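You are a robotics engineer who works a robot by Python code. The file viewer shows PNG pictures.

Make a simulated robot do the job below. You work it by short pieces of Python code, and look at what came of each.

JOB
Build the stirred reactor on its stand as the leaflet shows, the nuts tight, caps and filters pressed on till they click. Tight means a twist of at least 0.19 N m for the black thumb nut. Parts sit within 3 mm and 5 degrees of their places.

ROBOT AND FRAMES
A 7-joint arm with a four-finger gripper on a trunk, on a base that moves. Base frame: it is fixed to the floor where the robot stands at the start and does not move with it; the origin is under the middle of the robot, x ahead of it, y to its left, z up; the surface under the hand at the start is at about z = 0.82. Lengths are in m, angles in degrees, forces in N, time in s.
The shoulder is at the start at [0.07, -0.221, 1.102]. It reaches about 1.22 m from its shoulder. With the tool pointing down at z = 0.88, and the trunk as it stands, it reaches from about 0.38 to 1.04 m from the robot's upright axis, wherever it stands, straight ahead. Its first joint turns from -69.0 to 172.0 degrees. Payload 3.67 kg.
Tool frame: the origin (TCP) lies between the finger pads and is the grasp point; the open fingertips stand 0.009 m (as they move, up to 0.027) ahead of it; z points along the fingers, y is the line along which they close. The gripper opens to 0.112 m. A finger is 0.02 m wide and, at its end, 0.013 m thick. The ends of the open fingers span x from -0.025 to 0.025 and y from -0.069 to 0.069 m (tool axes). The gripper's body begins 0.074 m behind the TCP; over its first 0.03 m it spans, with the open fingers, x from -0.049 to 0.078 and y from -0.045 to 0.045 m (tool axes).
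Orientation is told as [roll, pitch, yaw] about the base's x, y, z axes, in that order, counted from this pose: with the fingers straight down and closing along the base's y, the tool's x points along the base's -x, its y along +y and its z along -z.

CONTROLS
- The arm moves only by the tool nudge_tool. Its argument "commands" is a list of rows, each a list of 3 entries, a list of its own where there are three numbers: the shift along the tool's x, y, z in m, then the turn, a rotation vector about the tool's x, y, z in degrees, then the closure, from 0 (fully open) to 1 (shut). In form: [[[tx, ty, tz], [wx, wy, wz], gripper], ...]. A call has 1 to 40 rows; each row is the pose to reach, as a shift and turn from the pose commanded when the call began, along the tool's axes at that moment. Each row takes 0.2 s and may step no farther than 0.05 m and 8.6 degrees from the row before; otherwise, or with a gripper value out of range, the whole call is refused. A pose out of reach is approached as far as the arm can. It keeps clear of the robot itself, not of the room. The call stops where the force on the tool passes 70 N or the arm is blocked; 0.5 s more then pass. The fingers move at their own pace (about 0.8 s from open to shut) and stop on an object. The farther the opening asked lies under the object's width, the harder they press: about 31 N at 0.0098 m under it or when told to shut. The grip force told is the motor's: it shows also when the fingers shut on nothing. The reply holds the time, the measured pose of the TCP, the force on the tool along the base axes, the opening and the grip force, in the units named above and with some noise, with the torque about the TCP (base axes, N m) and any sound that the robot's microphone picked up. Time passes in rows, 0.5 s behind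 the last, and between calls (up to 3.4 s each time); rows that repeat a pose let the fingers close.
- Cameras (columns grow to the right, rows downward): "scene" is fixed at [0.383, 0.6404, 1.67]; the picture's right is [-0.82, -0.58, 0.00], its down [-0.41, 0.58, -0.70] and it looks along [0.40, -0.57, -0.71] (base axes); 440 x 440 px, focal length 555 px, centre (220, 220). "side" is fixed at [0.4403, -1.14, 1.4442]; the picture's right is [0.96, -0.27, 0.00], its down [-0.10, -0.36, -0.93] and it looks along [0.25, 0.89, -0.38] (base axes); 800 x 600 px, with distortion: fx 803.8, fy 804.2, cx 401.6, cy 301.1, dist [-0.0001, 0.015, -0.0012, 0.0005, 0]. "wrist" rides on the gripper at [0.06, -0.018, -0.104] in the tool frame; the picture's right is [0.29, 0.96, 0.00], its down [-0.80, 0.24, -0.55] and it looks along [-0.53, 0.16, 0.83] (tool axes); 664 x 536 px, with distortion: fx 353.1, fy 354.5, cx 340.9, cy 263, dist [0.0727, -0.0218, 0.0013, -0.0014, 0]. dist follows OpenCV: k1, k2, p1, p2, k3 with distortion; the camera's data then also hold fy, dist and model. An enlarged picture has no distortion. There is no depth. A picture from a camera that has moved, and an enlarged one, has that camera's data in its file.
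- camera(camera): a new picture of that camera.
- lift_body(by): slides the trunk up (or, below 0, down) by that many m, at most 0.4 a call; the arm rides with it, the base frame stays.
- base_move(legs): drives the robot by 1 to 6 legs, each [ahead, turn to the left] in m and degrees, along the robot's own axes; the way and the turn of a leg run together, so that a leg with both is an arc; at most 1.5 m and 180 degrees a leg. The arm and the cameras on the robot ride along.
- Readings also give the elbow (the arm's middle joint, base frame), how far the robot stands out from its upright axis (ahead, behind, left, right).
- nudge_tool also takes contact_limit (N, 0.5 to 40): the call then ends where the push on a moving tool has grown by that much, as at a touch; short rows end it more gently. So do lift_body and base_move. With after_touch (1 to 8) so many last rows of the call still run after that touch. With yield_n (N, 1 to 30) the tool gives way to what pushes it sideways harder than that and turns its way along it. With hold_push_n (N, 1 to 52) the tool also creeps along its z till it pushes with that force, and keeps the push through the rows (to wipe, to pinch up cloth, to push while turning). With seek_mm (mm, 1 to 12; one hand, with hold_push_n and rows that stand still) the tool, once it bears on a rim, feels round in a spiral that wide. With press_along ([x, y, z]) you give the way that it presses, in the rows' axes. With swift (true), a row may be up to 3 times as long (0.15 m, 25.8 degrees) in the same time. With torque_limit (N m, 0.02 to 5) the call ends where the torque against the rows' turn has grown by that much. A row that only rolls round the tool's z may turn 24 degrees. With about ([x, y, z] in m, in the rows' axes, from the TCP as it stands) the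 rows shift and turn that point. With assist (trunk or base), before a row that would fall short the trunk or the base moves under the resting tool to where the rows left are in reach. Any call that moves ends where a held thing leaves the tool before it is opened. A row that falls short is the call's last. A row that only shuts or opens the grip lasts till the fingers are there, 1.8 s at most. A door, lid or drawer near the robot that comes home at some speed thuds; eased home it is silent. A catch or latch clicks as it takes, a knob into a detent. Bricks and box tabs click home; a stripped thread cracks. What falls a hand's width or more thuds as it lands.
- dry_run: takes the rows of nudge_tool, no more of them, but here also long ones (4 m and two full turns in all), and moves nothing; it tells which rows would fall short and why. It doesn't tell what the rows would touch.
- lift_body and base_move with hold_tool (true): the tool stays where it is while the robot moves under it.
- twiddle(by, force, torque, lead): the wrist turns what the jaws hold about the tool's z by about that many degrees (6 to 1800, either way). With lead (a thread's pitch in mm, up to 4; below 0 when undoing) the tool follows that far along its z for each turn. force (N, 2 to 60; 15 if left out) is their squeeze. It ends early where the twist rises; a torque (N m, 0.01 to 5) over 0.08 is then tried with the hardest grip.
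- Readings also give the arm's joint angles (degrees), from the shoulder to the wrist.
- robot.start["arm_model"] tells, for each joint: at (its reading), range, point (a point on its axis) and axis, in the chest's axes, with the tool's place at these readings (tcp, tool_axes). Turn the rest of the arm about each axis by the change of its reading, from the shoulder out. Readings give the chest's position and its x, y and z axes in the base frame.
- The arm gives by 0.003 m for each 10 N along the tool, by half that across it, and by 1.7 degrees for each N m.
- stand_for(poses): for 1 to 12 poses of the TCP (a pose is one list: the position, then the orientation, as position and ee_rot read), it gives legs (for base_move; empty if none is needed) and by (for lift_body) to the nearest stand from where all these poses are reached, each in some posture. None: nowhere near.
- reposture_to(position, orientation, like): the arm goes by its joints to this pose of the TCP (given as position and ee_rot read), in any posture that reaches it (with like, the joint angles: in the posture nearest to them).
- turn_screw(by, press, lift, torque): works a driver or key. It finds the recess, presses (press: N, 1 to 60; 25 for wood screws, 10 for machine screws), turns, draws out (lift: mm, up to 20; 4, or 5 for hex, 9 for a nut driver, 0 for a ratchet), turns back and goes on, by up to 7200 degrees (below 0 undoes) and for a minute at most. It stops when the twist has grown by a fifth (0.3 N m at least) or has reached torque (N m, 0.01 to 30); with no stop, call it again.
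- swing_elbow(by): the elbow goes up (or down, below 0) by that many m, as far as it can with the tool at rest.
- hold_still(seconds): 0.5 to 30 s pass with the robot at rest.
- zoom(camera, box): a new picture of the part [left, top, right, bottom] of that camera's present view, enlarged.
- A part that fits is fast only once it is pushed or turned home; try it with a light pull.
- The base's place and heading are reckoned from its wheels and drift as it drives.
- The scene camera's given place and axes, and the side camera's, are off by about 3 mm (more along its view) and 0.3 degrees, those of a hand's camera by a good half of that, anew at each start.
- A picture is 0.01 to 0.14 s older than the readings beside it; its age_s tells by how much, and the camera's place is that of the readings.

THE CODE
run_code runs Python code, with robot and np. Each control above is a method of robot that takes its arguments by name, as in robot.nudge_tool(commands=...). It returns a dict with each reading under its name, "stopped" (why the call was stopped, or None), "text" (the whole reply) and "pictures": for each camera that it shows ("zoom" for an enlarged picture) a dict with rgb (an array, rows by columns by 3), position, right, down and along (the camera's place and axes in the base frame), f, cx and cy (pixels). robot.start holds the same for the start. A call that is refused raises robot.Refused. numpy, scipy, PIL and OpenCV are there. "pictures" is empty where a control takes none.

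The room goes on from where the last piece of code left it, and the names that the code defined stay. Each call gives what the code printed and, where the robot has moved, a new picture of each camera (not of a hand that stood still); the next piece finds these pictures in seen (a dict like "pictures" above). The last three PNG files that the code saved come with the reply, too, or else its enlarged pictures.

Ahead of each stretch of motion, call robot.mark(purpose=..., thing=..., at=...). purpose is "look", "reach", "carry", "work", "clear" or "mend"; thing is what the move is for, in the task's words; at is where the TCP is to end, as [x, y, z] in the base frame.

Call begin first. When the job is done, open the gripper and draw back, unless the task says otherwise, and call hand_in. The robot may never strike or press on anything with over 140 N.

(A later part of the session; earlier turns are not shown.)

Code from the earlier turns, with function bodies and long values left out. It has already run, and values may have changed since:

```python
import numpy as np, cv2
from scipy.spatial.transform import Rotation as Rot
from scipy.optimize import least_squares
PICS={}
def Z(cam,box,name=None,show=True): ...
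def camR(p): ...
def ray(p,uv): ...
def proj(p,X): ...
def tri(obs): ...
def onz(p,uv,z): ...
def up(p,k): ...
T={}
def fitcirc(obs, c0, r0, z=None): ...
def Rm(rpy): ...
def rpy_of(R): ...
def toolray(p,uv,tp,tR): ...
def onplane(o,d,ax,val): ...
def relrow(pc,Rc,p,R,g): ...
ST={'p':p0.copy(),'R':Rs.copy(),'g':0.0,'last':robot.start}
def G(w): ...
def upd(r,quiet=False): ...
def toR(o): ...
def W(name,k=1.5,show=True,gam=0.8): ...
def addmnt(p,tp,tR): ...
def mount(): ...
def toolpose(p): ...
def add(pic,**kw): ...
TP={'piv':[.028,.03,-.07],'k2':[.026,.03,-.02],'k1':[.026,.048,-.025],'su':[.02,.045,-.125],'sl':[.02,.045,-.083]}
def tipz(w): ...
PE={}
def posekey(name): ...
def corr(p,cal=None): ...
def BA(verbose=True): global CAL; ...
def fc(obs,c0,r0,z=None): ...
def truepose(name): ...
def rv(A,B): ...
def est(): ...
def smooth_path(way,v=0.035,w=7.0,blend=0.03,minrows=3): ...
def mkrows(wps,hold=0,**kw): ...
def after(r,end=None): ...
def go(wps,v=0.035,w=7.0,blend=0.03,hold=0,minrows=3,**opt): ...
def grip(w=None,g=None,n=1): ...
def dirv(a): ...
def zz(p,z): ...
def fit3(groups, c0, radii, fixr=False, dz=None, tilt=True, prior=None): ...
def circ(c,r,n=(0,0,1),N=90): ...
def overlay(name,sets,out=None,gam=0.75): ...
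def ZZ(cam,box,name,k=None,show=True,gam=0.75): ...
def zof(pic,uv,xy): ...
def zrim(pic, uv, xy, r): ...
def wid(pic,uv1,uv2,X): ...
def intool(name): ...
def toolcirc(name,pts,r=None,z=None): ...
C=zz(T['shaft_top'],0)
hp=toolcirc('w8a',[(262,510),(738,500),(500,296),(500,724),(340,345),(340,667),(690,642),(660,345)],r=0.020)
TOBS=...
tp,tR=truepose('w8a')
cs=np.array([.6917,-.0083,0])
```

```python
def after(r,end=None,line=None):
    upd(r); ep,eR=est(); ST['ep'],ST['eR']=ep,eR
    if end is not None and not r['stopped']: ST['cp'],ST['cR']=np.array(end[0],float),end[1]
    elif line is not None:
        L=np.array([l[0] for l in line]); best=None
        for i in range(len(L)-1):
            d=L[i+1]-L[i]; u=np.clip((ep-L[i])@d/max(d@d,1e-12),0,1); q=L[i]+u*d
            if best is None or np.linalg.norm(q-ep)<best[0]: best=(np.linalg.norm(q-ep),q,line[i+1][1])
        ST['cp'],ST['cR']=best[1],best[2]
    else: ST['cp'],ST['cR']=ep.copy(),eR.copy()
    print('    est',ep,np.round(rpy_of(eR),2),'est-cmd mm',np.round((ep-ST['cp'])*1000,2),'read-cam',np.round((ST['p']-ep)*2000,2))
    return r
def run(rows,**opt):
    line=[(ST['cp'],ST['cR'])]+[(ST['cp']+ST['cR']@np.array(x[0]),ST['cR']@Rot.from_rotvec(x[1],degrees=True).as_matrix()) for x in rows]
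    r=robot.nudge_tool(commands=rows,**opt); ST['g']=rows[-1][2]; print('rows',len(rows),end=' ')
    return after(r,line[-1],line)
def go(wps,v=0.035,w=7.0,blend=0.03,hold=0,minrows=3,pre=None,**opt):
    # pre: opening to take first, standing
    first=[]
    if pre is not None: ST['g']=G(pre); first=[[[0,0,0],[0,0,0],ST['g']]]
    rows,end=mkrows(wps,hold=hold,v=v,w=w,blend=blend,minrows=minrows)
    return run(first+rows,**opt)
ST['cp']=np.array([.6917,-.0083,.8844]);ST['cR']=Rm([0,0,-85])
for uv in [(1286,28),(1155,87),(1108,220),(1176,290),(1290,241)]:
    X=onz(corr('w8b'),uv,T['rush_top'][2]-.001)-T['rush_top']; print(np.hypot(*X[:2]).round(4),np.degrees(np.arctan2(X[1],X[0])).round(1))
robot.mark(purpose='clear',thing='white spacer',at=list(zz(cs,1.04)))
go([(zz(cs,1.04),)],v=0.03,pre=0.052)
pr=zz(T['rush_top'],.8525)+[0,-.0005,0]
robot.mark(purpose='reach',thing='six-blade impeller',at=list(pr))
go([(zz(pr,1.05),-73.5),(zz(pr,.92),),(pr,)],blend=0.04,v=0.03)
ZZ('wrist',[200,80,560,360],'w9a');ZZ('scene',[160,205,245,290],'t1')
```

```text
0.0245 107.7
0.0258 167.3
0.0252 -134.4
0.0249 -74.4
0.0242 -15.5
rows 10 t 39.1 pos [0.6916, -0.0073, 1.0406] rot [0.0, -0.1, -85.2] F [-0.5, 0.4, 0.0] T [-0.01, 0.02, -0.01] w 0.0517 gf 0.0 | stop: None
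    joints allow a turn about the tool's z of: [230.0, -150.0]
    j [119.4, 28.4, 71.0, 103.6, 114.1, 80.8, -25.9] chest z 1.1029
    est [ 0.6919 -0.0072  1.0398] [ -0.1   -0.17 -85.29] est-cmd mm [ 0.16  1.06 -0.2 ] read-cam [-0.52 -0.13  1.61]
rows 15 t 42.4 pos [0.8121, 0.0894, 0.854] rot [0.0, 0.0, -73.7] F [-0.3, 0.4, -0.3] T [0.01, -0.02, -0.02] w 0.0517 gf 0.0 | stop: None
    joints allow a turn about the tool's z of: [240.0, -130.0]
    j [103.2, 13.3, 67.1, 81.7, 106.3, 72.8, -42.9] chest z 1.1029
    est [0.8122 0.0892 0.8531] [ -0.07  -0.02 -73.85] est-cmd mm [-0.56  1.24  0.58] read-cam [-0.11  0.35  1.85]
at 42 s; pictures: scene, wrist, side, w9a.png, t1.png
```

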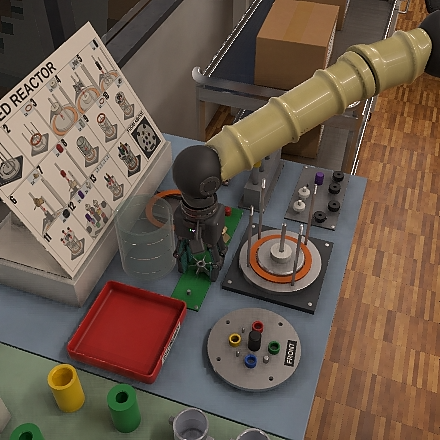

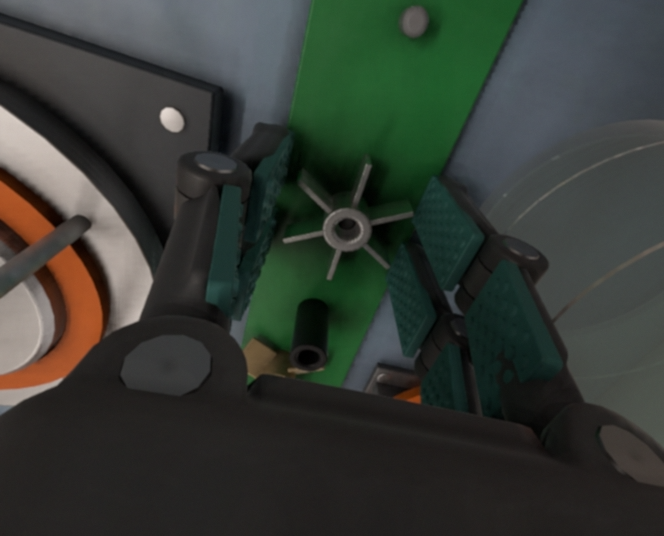

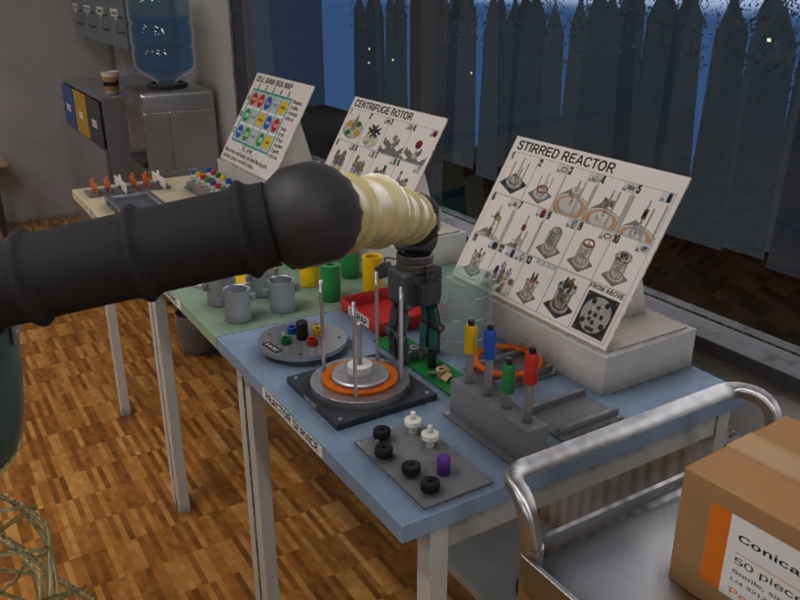

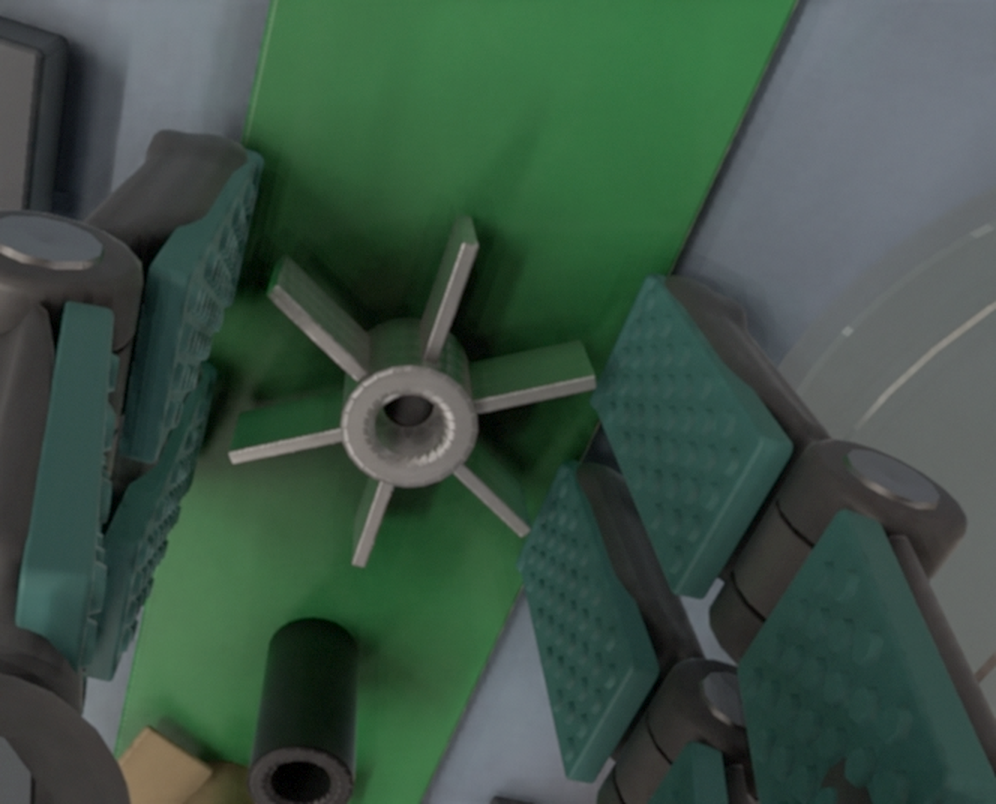

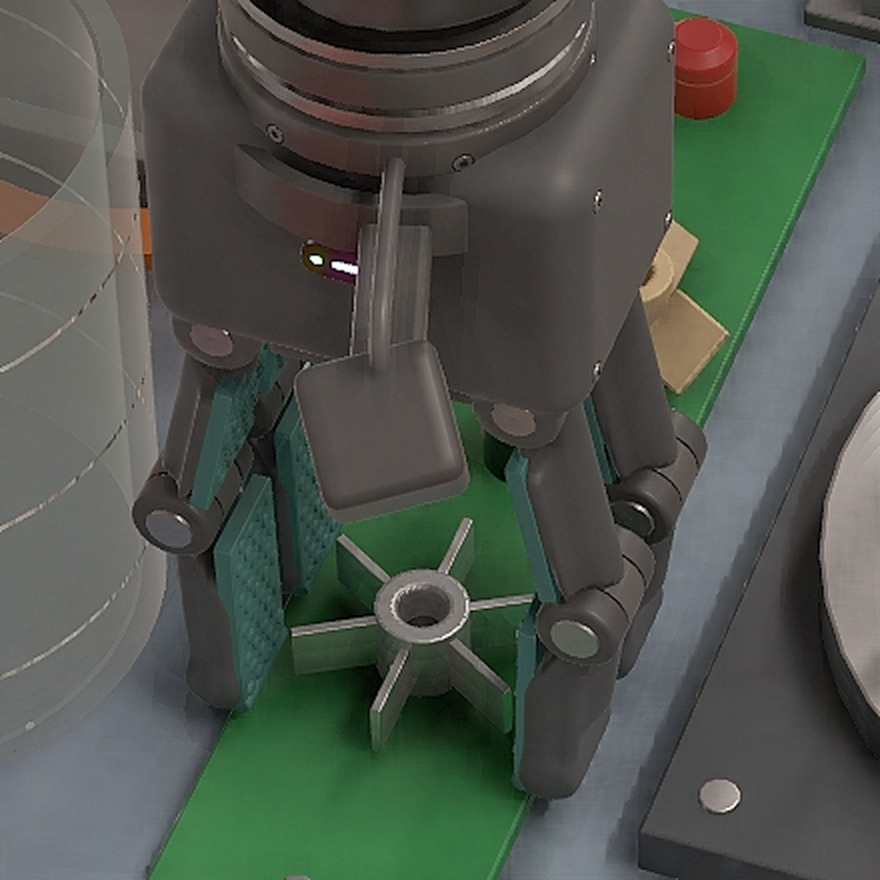

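```python
ST['cp']=ST['cp']+[0,.001,.0005]
add('w9a',rush_top=(410,426),sleeve_top=(302,781))
toolcirc('w9a',[(342,426),(478,426),(410,365),(410,487),(362,382),(458,470)],r=0.009)
grip(0.037)
robot.mark(purpose='carry',thing='six-blade impeller',at=list(zz(C,.897)))
C=zz(T['shaft_top'],0)
go([(zz(pr,1.06),),(zz(C,1.06),-85),(zz(C,.977),-85)],blend=0.045,v=0.033)
ZZ('wrist',[140,0,640,290],'w10',k=2);ZZ('scene',[255,185,325,255],'a3');ZZ('side',[310,260,410,335],'a4')
```

```text
in tool mm [ 0.01  0.45 13.36  9.  ] rms 0.07
t 43.0 pos [0.8122, 0.0877, 0.8537] rot [0.0, 0.0, -73.7] F [-0.2, -0.5, 0.9] T [0.01, 0.01, -0.01] w 0.0444 gf 21.1 | stop: None
    mean force: [-0.24, 0.04, -0.11] / joints allow a turn about the tool's z of: [240.0, -130.0]
    j [103.3, 13.3, 67.1, 81.6, 106.4, 72.9, -43.0] chest z 1.1029
    est [0.8123 0.0881 0.8539] [ -0.04   0.03 -73.79] est-cmd mm [-0.42 -0.84  0.92] read-cam [-0.18 -0.89 -0.44]
rows 17 t 46.7 pos [0.6906, -0.0121, 0.977] rot [0.2, 0.1, -84.9] F [0.0, -0.9, -1.2] T [0.01, -0.02, -0.01] w 0.0444 gf 21.0 | stop: None
    joints allow a turn about the tool's z of: [230.0, -150.0]
    j [115.9, 28.8, 68.8, 105.8, 109.7, 76.7, -24.6] chest z 1.1024
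    est [ 0.691  -0.0115  0.9769] [  0.14  -0.04 -84.9 ] est-cmd mm [-0.84 -2.81 -0.13] read-cam [-0.74 -1.2   0.27]
at 47 s; pictures: scene, wrist, side, w10.png, a3.png, a4.png
```

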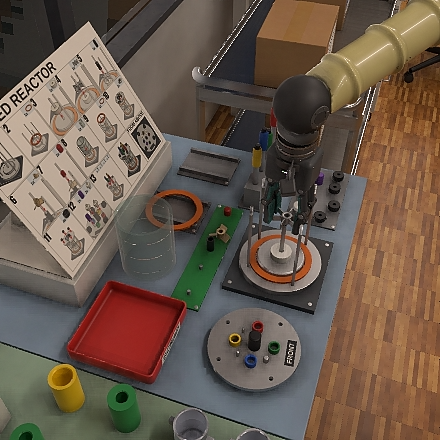

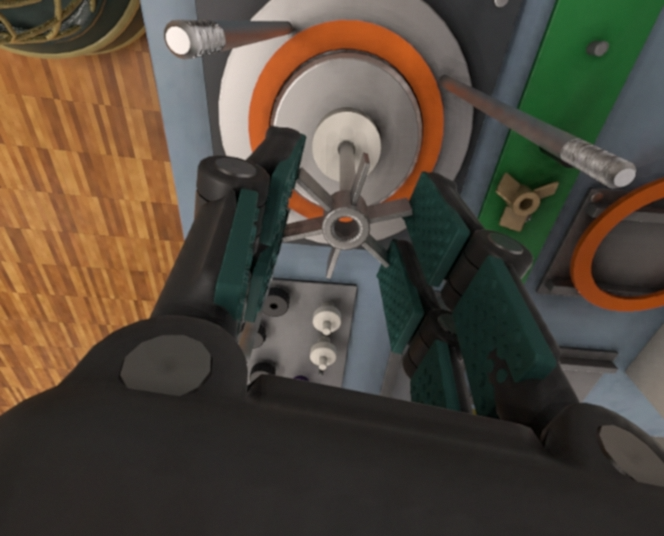

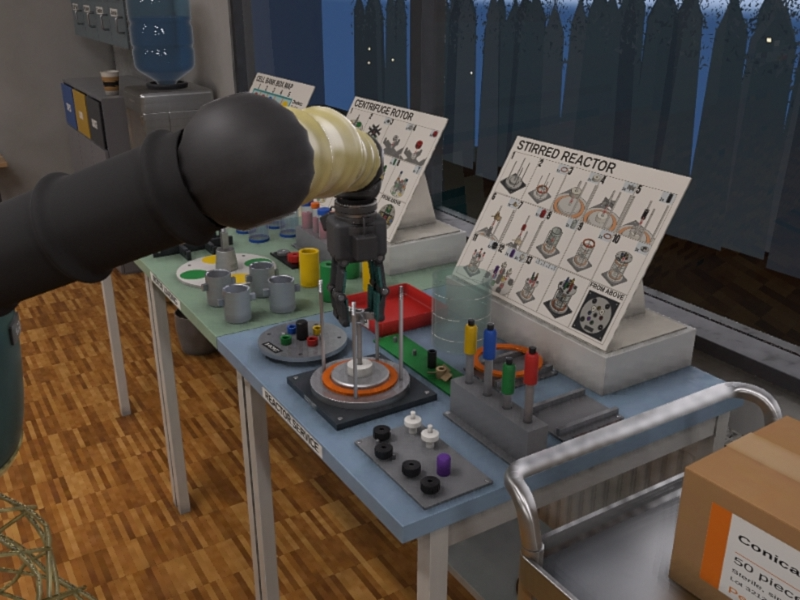

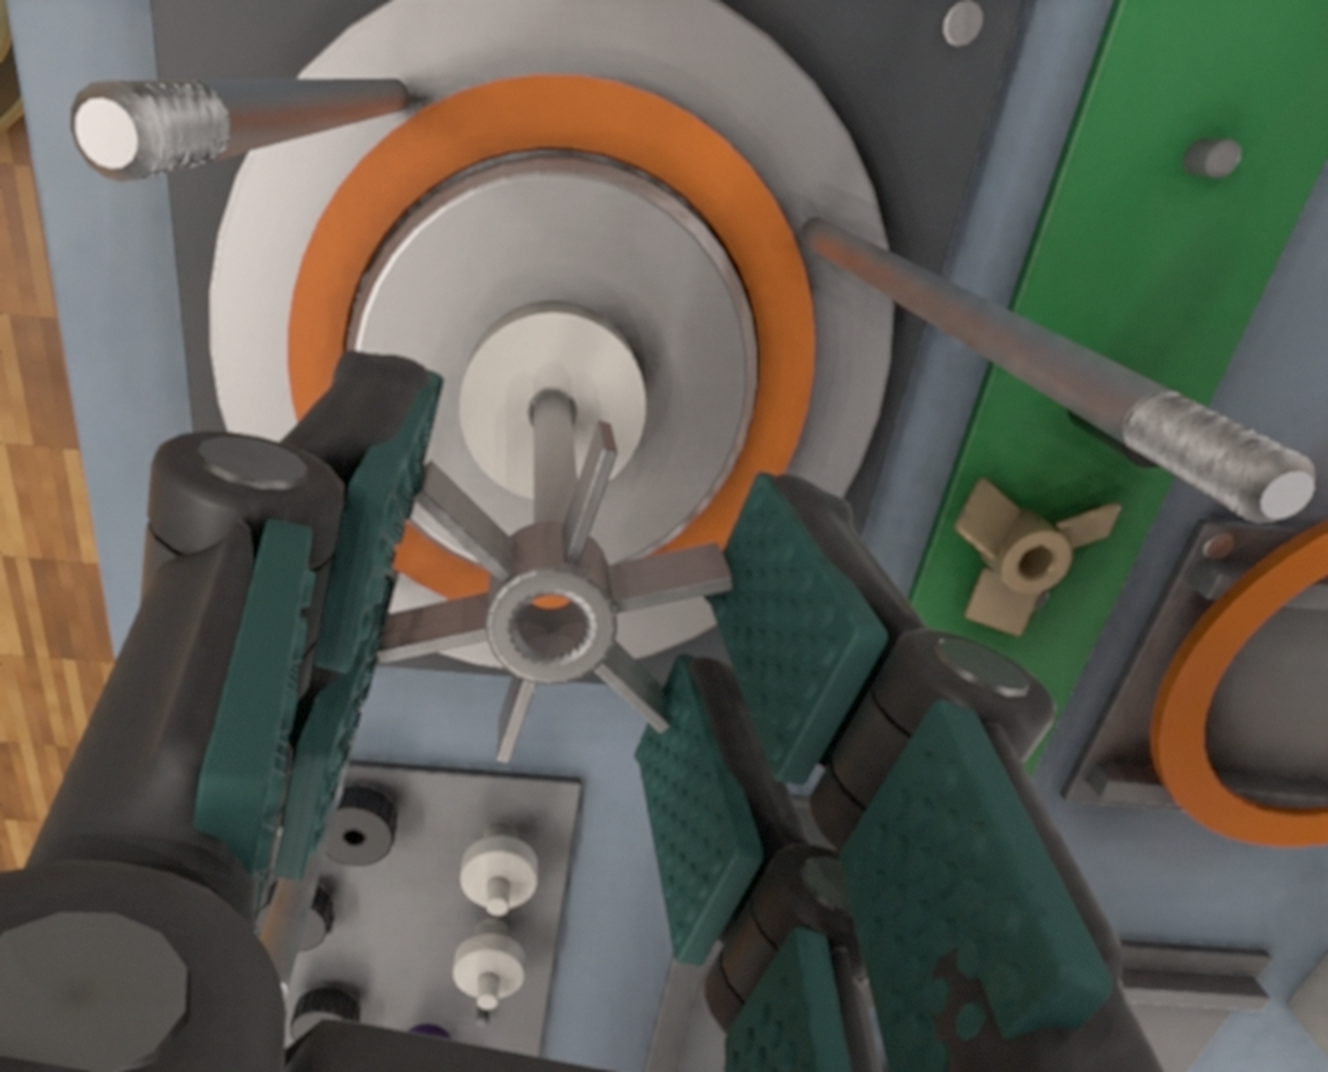

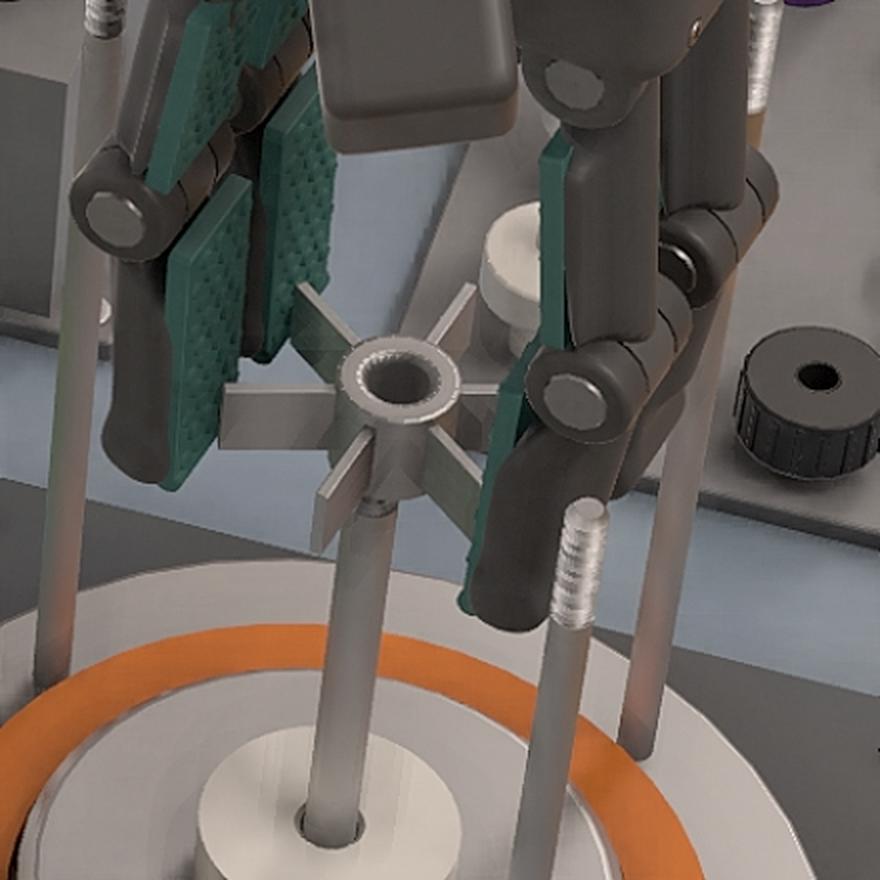

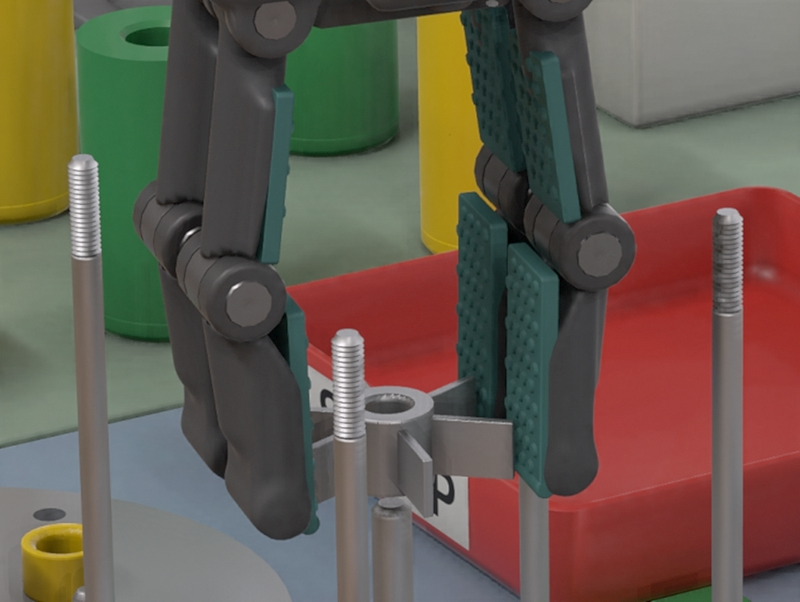

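```python
def loc(name,**pts):
    p=PICS[name]; key=tuple(np.round(p['position'],4))
    def res(e):
        PE[key]=e; q=corr(name); out=[]
        for k,uv in pts.items():
            o,d=ray(q,uv); r=T[k]-o; out+=list((r-d*(r@d))/np.hypot(.0002,np.linalg.norm(r)*1.2/p['f']))
        return np.r_[out,e[:3]/.001,e[3:]/np.radians(.08)]
    s=least_squares(res,np.zeros(6),x_scale=.001); res(s.x); add(name,**pts)
    tp,tR=truepose(name); print('loc',tp,np.round(rpy_of(tR),2),'shift mm',np.round(s.x[:3]*1000,2),'max res',np.abs(s.fun[:-6]).max().round(1),'true-cmd',np.round((tp-ST['cp'])*1000,2)); return tp,tR
def tri3(*obs):
    X,e=tri([(corr(p),uv) for p,uv in obs]); print('tri',X,[float(a) for a in e]); return X
tp,tR=loc('w10',FL_top=(106,133),BL_top=(1285,495),scr_BL=(962,23),prop_top=(1036,560),filt1=(498,906),filt2=(486,1001),nut1=(353,837))
X=tri3(('w10',(551,626)),('a3',(401,379)),('a4',(388,404))); print(tR.T@(X-tp)*1000)
hp=toolcirc('w10',[(488,626),(614,626),(551,569),(551,683),(507,585),(596,667)],r=0.009); print(tp+tR@hp[:3])
```

```text
loc [ 0.6909 -0.0107  0.9767] [  0.21  -0.04 -84.88] shift mm [-0.4   0.27 -0.02] max res 0.7 true-cmd [-0.92 -2.01 -0.27]
tri [ 0.6909 -0.0109  0.9619] [0.25, 0.32, 0.16]
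[-0.1453 -0.1072 14.8052]
in tool mm [-2.33  0.8  18.93  9.  ] rms 0.08
[ 0.692  -0.013   0.9578]
at 47 s; pictures: none, as the robot has not moved
```

```python
d=C-zz(X,0); cs=zz(ST['cp']+d*0.85,0); print(d)
go([(zz(cs,.973),),(zz(cs,.8955),)],v=0.007,blend=0.002,contact_limit=5)
ZZ('scene',[240,205,330,295],'t1');ZZ('side',[295,320,428,420],'t2')
```

```text
[0.001  0.0022 0.    ]
rows 15 t 50.0 pos [0.6918, -0.0085, 0.9199] rot [0.1, -0.2, -84.9] F [-3.0, -4.4, -0.9] T [-0.08, 0.04, 0.0] w 0.0444 gf 21.3 | stop: stopped in row 11: the force on the tool changed by as much as was asked; the commanded pose now lies on the row's line, as far along as the tool got
    joints allow a turn about the tool's z of: [230.0, -150.0] / stopped in row 11: the force on the tool changed by as much as was asked; the commanded pose now lies on the row's line, as far along as the tool got
    j [112.7, 27.8, 66.2, 106.3, 106.2, 73.0, -23.2] chest z 1.1024
    est [ 0.6916 -0.0086  0.9197] [  0.08  -0.16 -84.87] est-cmd mm [-1.01 -1.75  0.  ] read-cam [0.38 0.19 0.34]
at 50 s; pictures: scene, wrist, side, t1.png, t2.png
```

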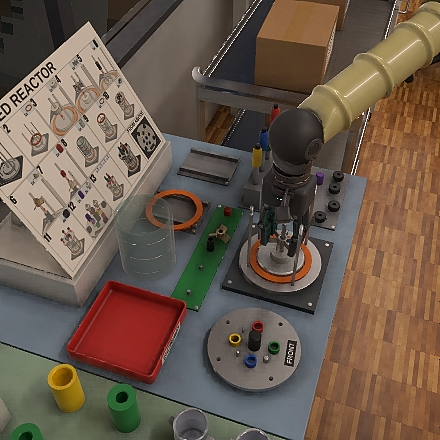

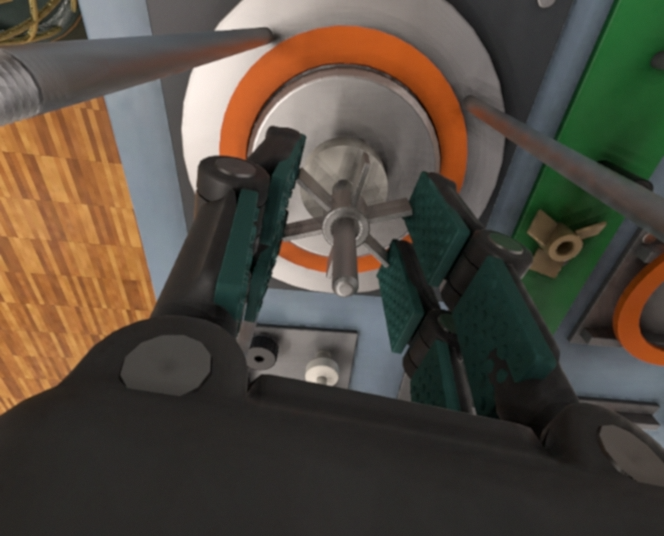

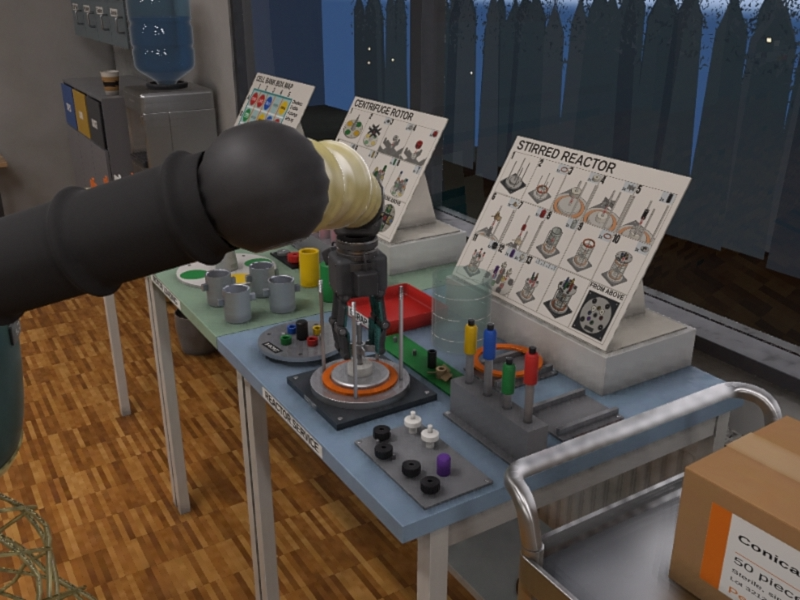

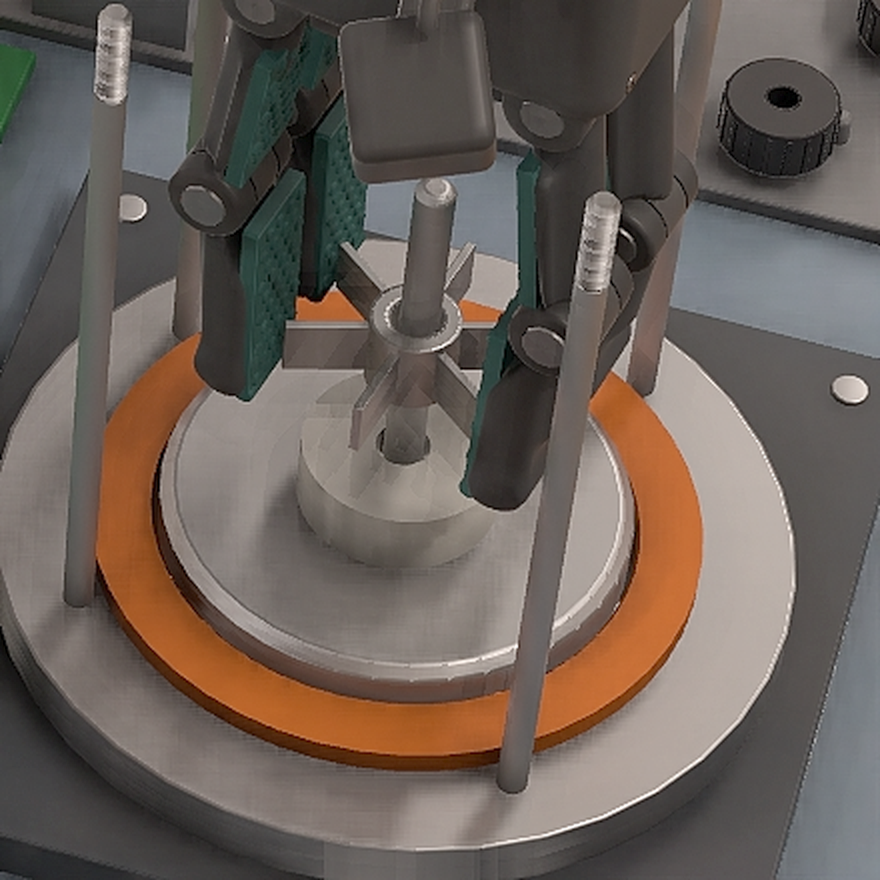

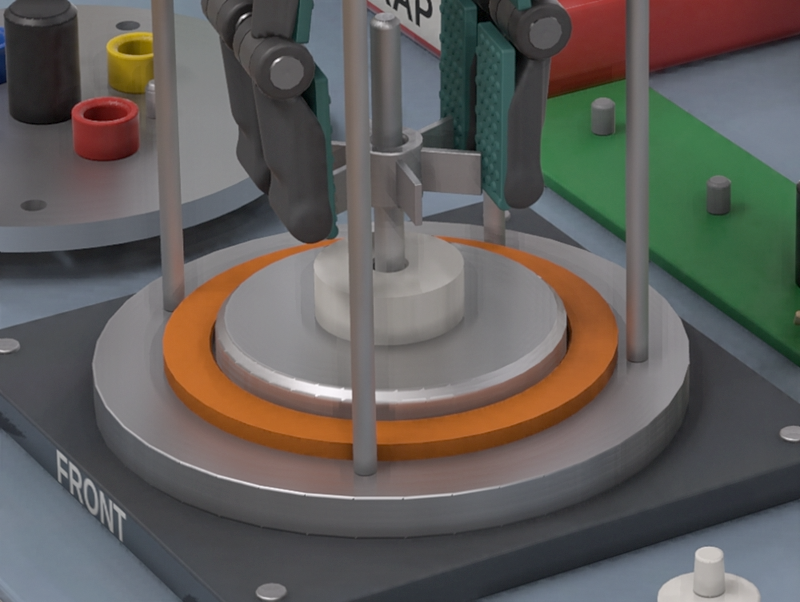

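```python
cs=cs+[-.0007,-.0011,0]
go([(zz(cs,.915),),(zz(cs,.8955),)],v=0.006,blend=0.002,contact_limit=8)
ZZ('side',[295,320,428,420],'t2')
```

```text
rows 7 t 51.8 pos [0.6922, -0.0085, 0.8993] rot [0.4, 0.0, -84.9] F [0.4, -1.2, 4.9] T [0.0, -0.03, -0.03] w 0.0444 gf 21.2 | stop: None
    joints allow a turn about the tool's z of: [230.0, -150.0]
    j [111.6, 27.7, 65.3, 106.7, 104.6, 71.4, -22.6] chest z 1.1025
    est [ 0.6921 -0.0087  0.8987] [  0.39  -0.04 -84.89] est-cmd mm [ 0.22 -0.72  3.23] read-cam [0.12 0.33 1.14]
at 52 s; pictures: scene, wrist, side, t2.png
```

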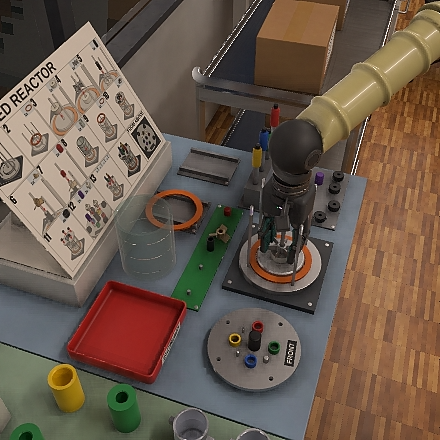

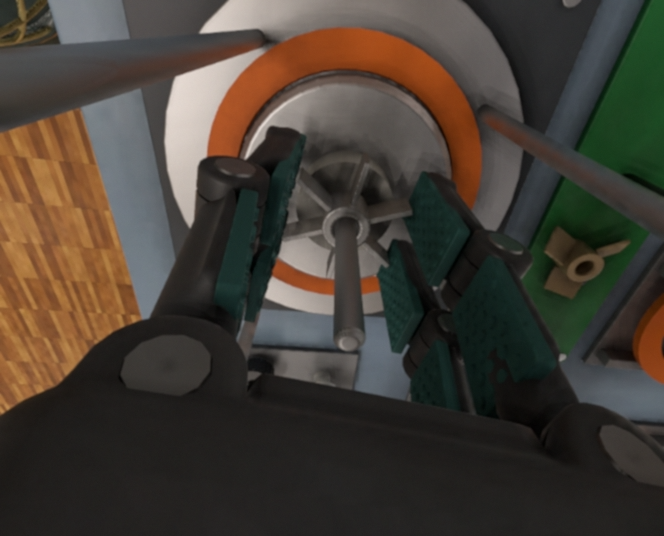

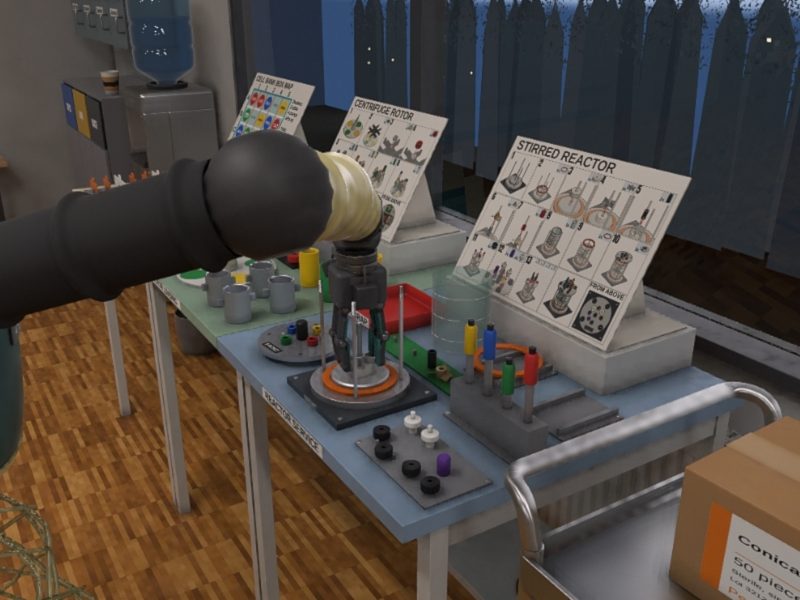

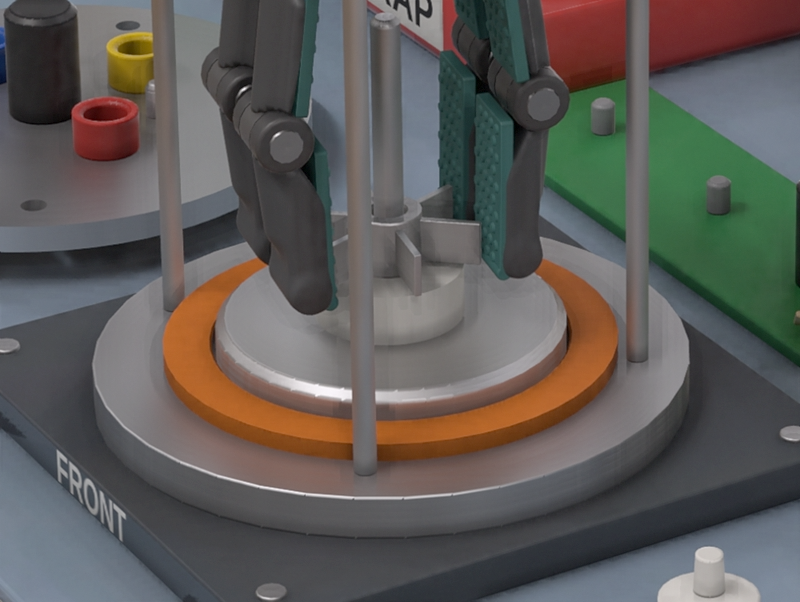

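```python
robot.mark(purpose='clear',thing='six-blade impeller',at=list(zz(cs,1.04)))
go([(zz(cs,1.04),)],v=0.03,pre=0.052)
BA(['sleeve_top','prop_top','shaft_top'])
psl=zz(T['sleeve_top'],.8678)
robot.mark(purpose='reach',thing='black sleeve',at=list(psl))
go([(zz(psl,1.05),-76,G(.028)),(zz(psl,.92),),(psl,)],blend=0.035,v=0.03)
ZZ('wrist',[200,80,560,360],'w11');ZZ('scene',[170,190,255,275],'t1')
```

```text
rows 9 t 54.7 pos [0.6903, -0.009, 1.0404] rot [0.2, 0.1, -84.9] F [-0.1, 0.1, 0.0] T [-0.02, 0.02, -0.04] w 0.0524 gf 0.0 | stop: None
    joints allow a turn about the tool's z of: [230.0, -150.0]
    j [119.9, 28.6, 70.5, 104.0, 114.3, 80.2, -26.3] chest z 1.1024
    est [ 0.6902 -0.0086  1.0405] [  0.16   0.02 -84.85] est-cmd mm [-1.68 -0.66  0.49] read-cam [ 0.11 -0.78 -0.17]
rms 0.5627098488314424
scene [ 1.1  -0.38  2.83] [-0.068 -0.162  0.295] sd [0.92 0.99 1.65]
side [ 0.97 -0.25  0.8 ] [-0.047 -0.034 -0.013] sd [1.41 1.76 2.05]
wrist [-1.64 -0.35  2.58] [ 0.008  0.121 -0.06 ] sd [0.15 0.21 0.45]
 pose [0.6127 0.0378 1.1441] [-0.57  0.56 -0.57] [ 0.02 -0.02 -0.05] sd [0.43 0.41 0.63]
 pose [0.6148 0.0372 1.0299] [ 0.51  0.6  -0.02] [-0.04 -0.02  0.  ] sd [0.4  0.38 0.44]
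 pose [0.6685 0.0514 1.0823] [ 0.07  0.07 -0.61] [ 0.04 -0.01 -0.03] sd [0.36 0.36 0.43]
 pose [0.6674 0.0478 1.081 ] [-0.37  0.27 -0.17] [ 0.   -0.08  0.01] sd [0.37 0.37 0.44]
 pose [0.5827 0.1363 1.2212] [-0.92 -0.22  1.48] [-0.07 -0.07  0.04] sd [0.44 0.46 0.53]
 pose [0.3718 0.3021 1.2574] [ 0.28 -0.1   0.39] [-0.04 -0.06  0.07] sd [0.62 0.65 0.82]
 pose [0.7617 0.2066 0.9586] [ 0.64 -0.2   0.23] [-0.01  0.    0.03] sd [0.46 0.52 0.66]
 pose [0.7778 0.1421 0.9566] [-0.01 -0.42  1.16] [-0.01 -0.   -0.  ] sd [0.48 0.58 0.81]
 pose [ 0.9029 -0.133   1.0046] [-0.52 -0.57 -1.65] [ 0.01  0.01 -0.05] sd [0.52 0.52 0.52]
 pose [ 0.901  -0.1354  0.9642] [ 0.77  0.19 -0.15] [-0.01  0.01 -0.01] sd [0.54 0.56 0.56]
  outlier knob_top w1a [0.6 2.7]
  outlier nut4 w1 [-1.5  2. ]
  outlier to2 g4a [-3.7 -0.6]
shaft_top [ 0.6918 -0.0087  0.9403] [0.42 0.46 0.63]
sleeve_top [0.828  0.0356 0.8532] [0.46 0.47 0.63]
prop_top [ 0.8312 -0.0046  0.839 ] [0.47 0.43 0.64]
rows 14 t 57.8 pos [0.828, 0.0345, 0.8704] rot [0.2, 0.2, -76.2] F [1.3, 1.0, 0.5] T [0.0, 0.01, -0.01] w 0.0278 gf 0.2 | stop: None
    joints allow a turn about the tool's z of: [240.0, -130.0]
    j [104.8, 17.7, 66.4, 82.7, 107.1, 73.3, -44.2] chest z 1.1024
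    est [0.8275 0.0343 0.8698] [  0.     0.19 -76.3 ] est-cmd mm [-0.52 -1.33  1.97] read-cam [1.09 0.42 1.26]
at 58 s; pictures: scene, wrist, side, w11.png, t1.png
```

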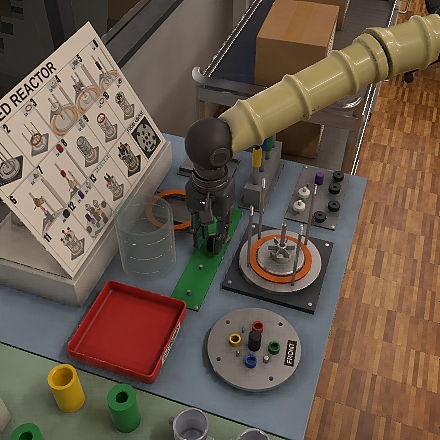

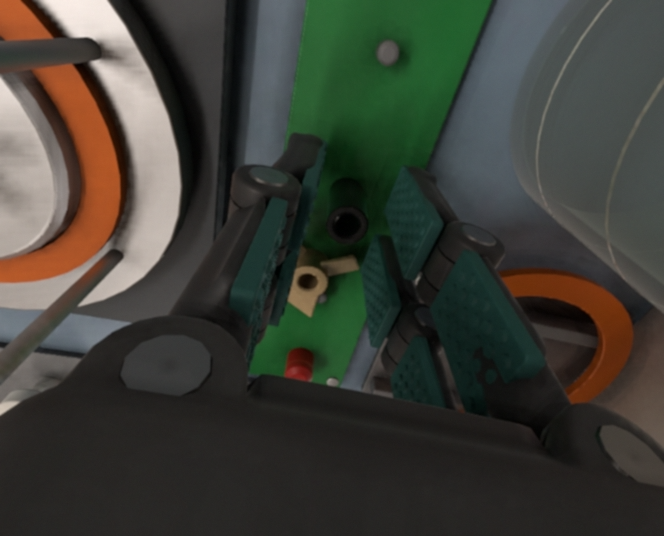

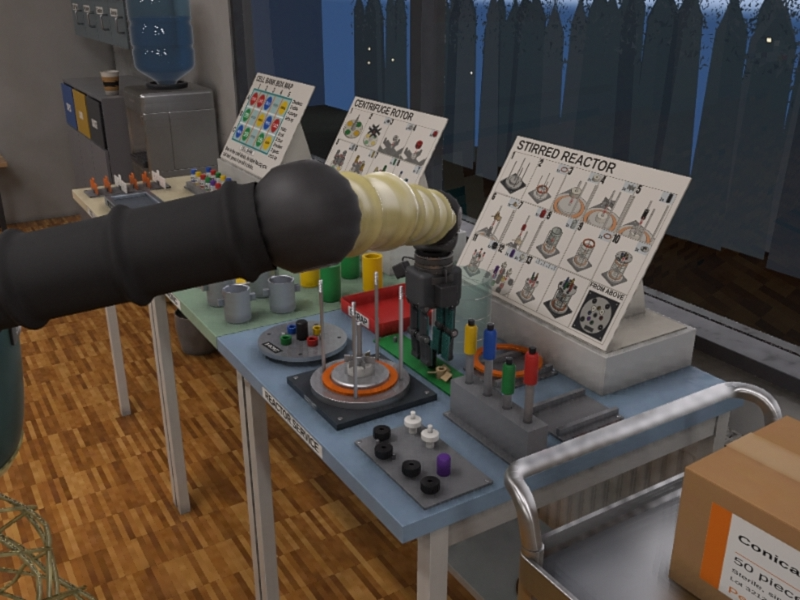

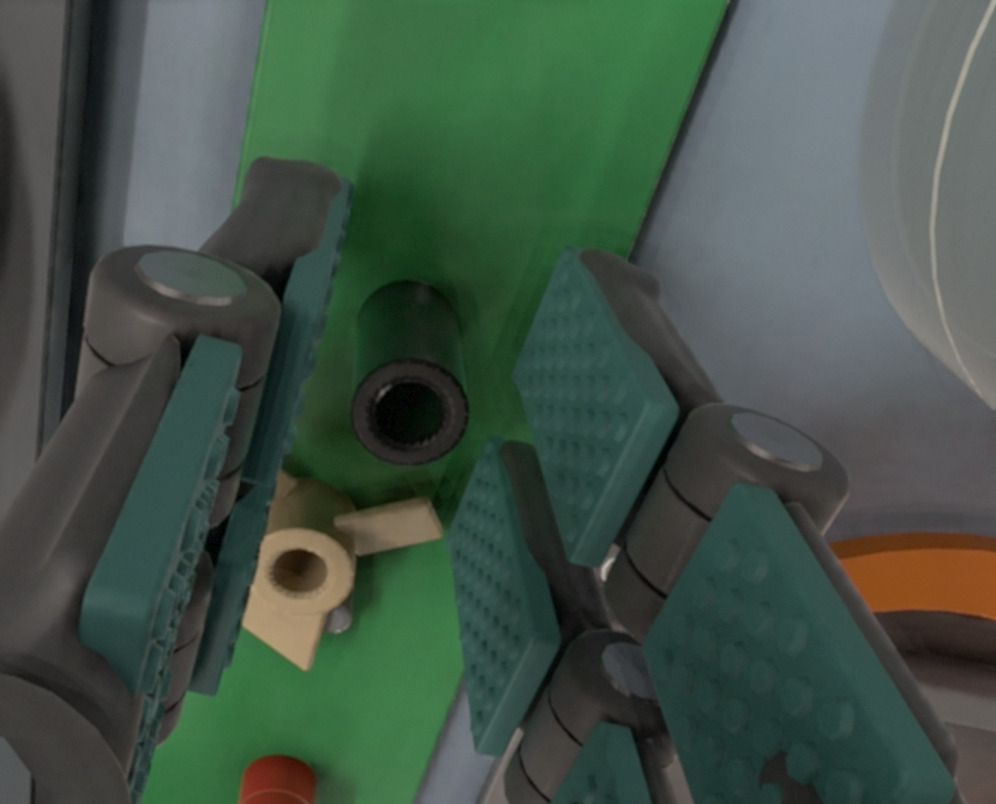

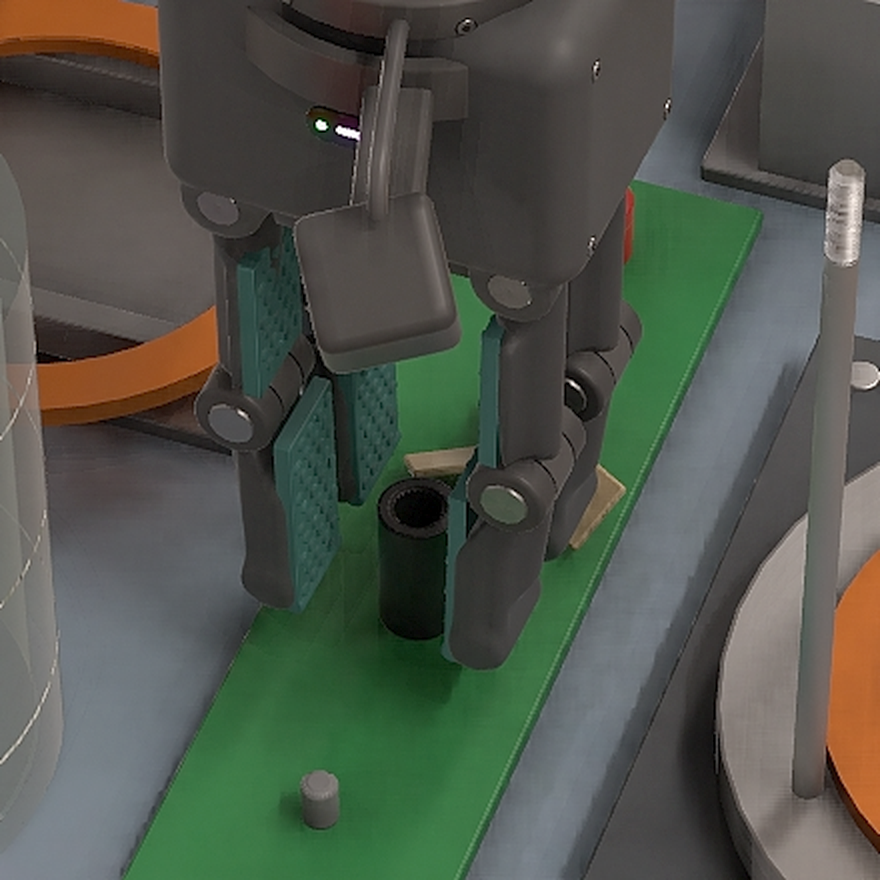

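```python
tp,tR=loc('w11',sleeve_top=(410,412),prop_top=(298,571))
print(tR.T@(T['sleeve_top']-tp)*1000)
grip(0.006)
robot.mark(purpose='carry',thing='black sleeve',at=list(zz(C,.93)))
cs=np.array([.6922,-.0081,0])
go([(zz(psl,1.075),),(zz(cs,1.075),-85),(zz(cs,.992),-85)],blend=0.045,v=0.033)
ZZ('wrist',[140,0,640,290],'w12',k=2);ZZ('scene',[255,185,325,255],'a5');ZZ('side',[310,260,410,335],'a6')
```

```text
loc [0.8282 0.0345 0.8687] [  0.02   0.2  -76.28] shift mm [ 1.24  0.44 -0.46] max res 0.7 true-cmd [ 0.22 -1.08  0.94]
[ 1.0464  0.0363 15.5258]
t 58.6 pos [0.8276, 0.035, 0.8703] rot [0.2, 0.2, -76.2] F [-0.6, 0.0, 0.5] T [-0.01, 0.0, -0.03] w 0.0118 gf 15.0 | stop: None
    mean force: [0.28, 0.13, -0.22] / joints allow a turn about the tool's z of: [240.0, -130.0]
    j [104.7, 17.7, 66.4, 82.7, 107.1, 73.3, -44.1] chest z 1.1024
    est [0.8271 0.0348 0.8696] [  0.02   0.21 -76.29] est-cmd mm [-0.9  -0.8   1.84] read-cam [1.04 0.36 1.32]
rows 16 t 62.2 pos [0.6884, -0.0079, 0.9921] rot [0.1, 0.0, -85.3] F [-0.2, -0.1, -0.8] T [0.0, 0.02, -0.03] w 0.0118 gf 14.5 | stop: None
    joints allow a turn about the tool's z of: [230.0, -150.0]
    j [117.4, 28.4, 68.6, 105.5, 111.4, 77.0, -24.7] chest z 1.1025
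    est [ 0.6891 -0.0084  0.9928] [  0.13   0.11 -85.21] est-cmd mm [-3.09 -0.27  0.83] read-cam [-1.42  0.94 -1.47]
at 62 s; pictures: scene, wrist, side, w12.png, a5.png, a6.png
```

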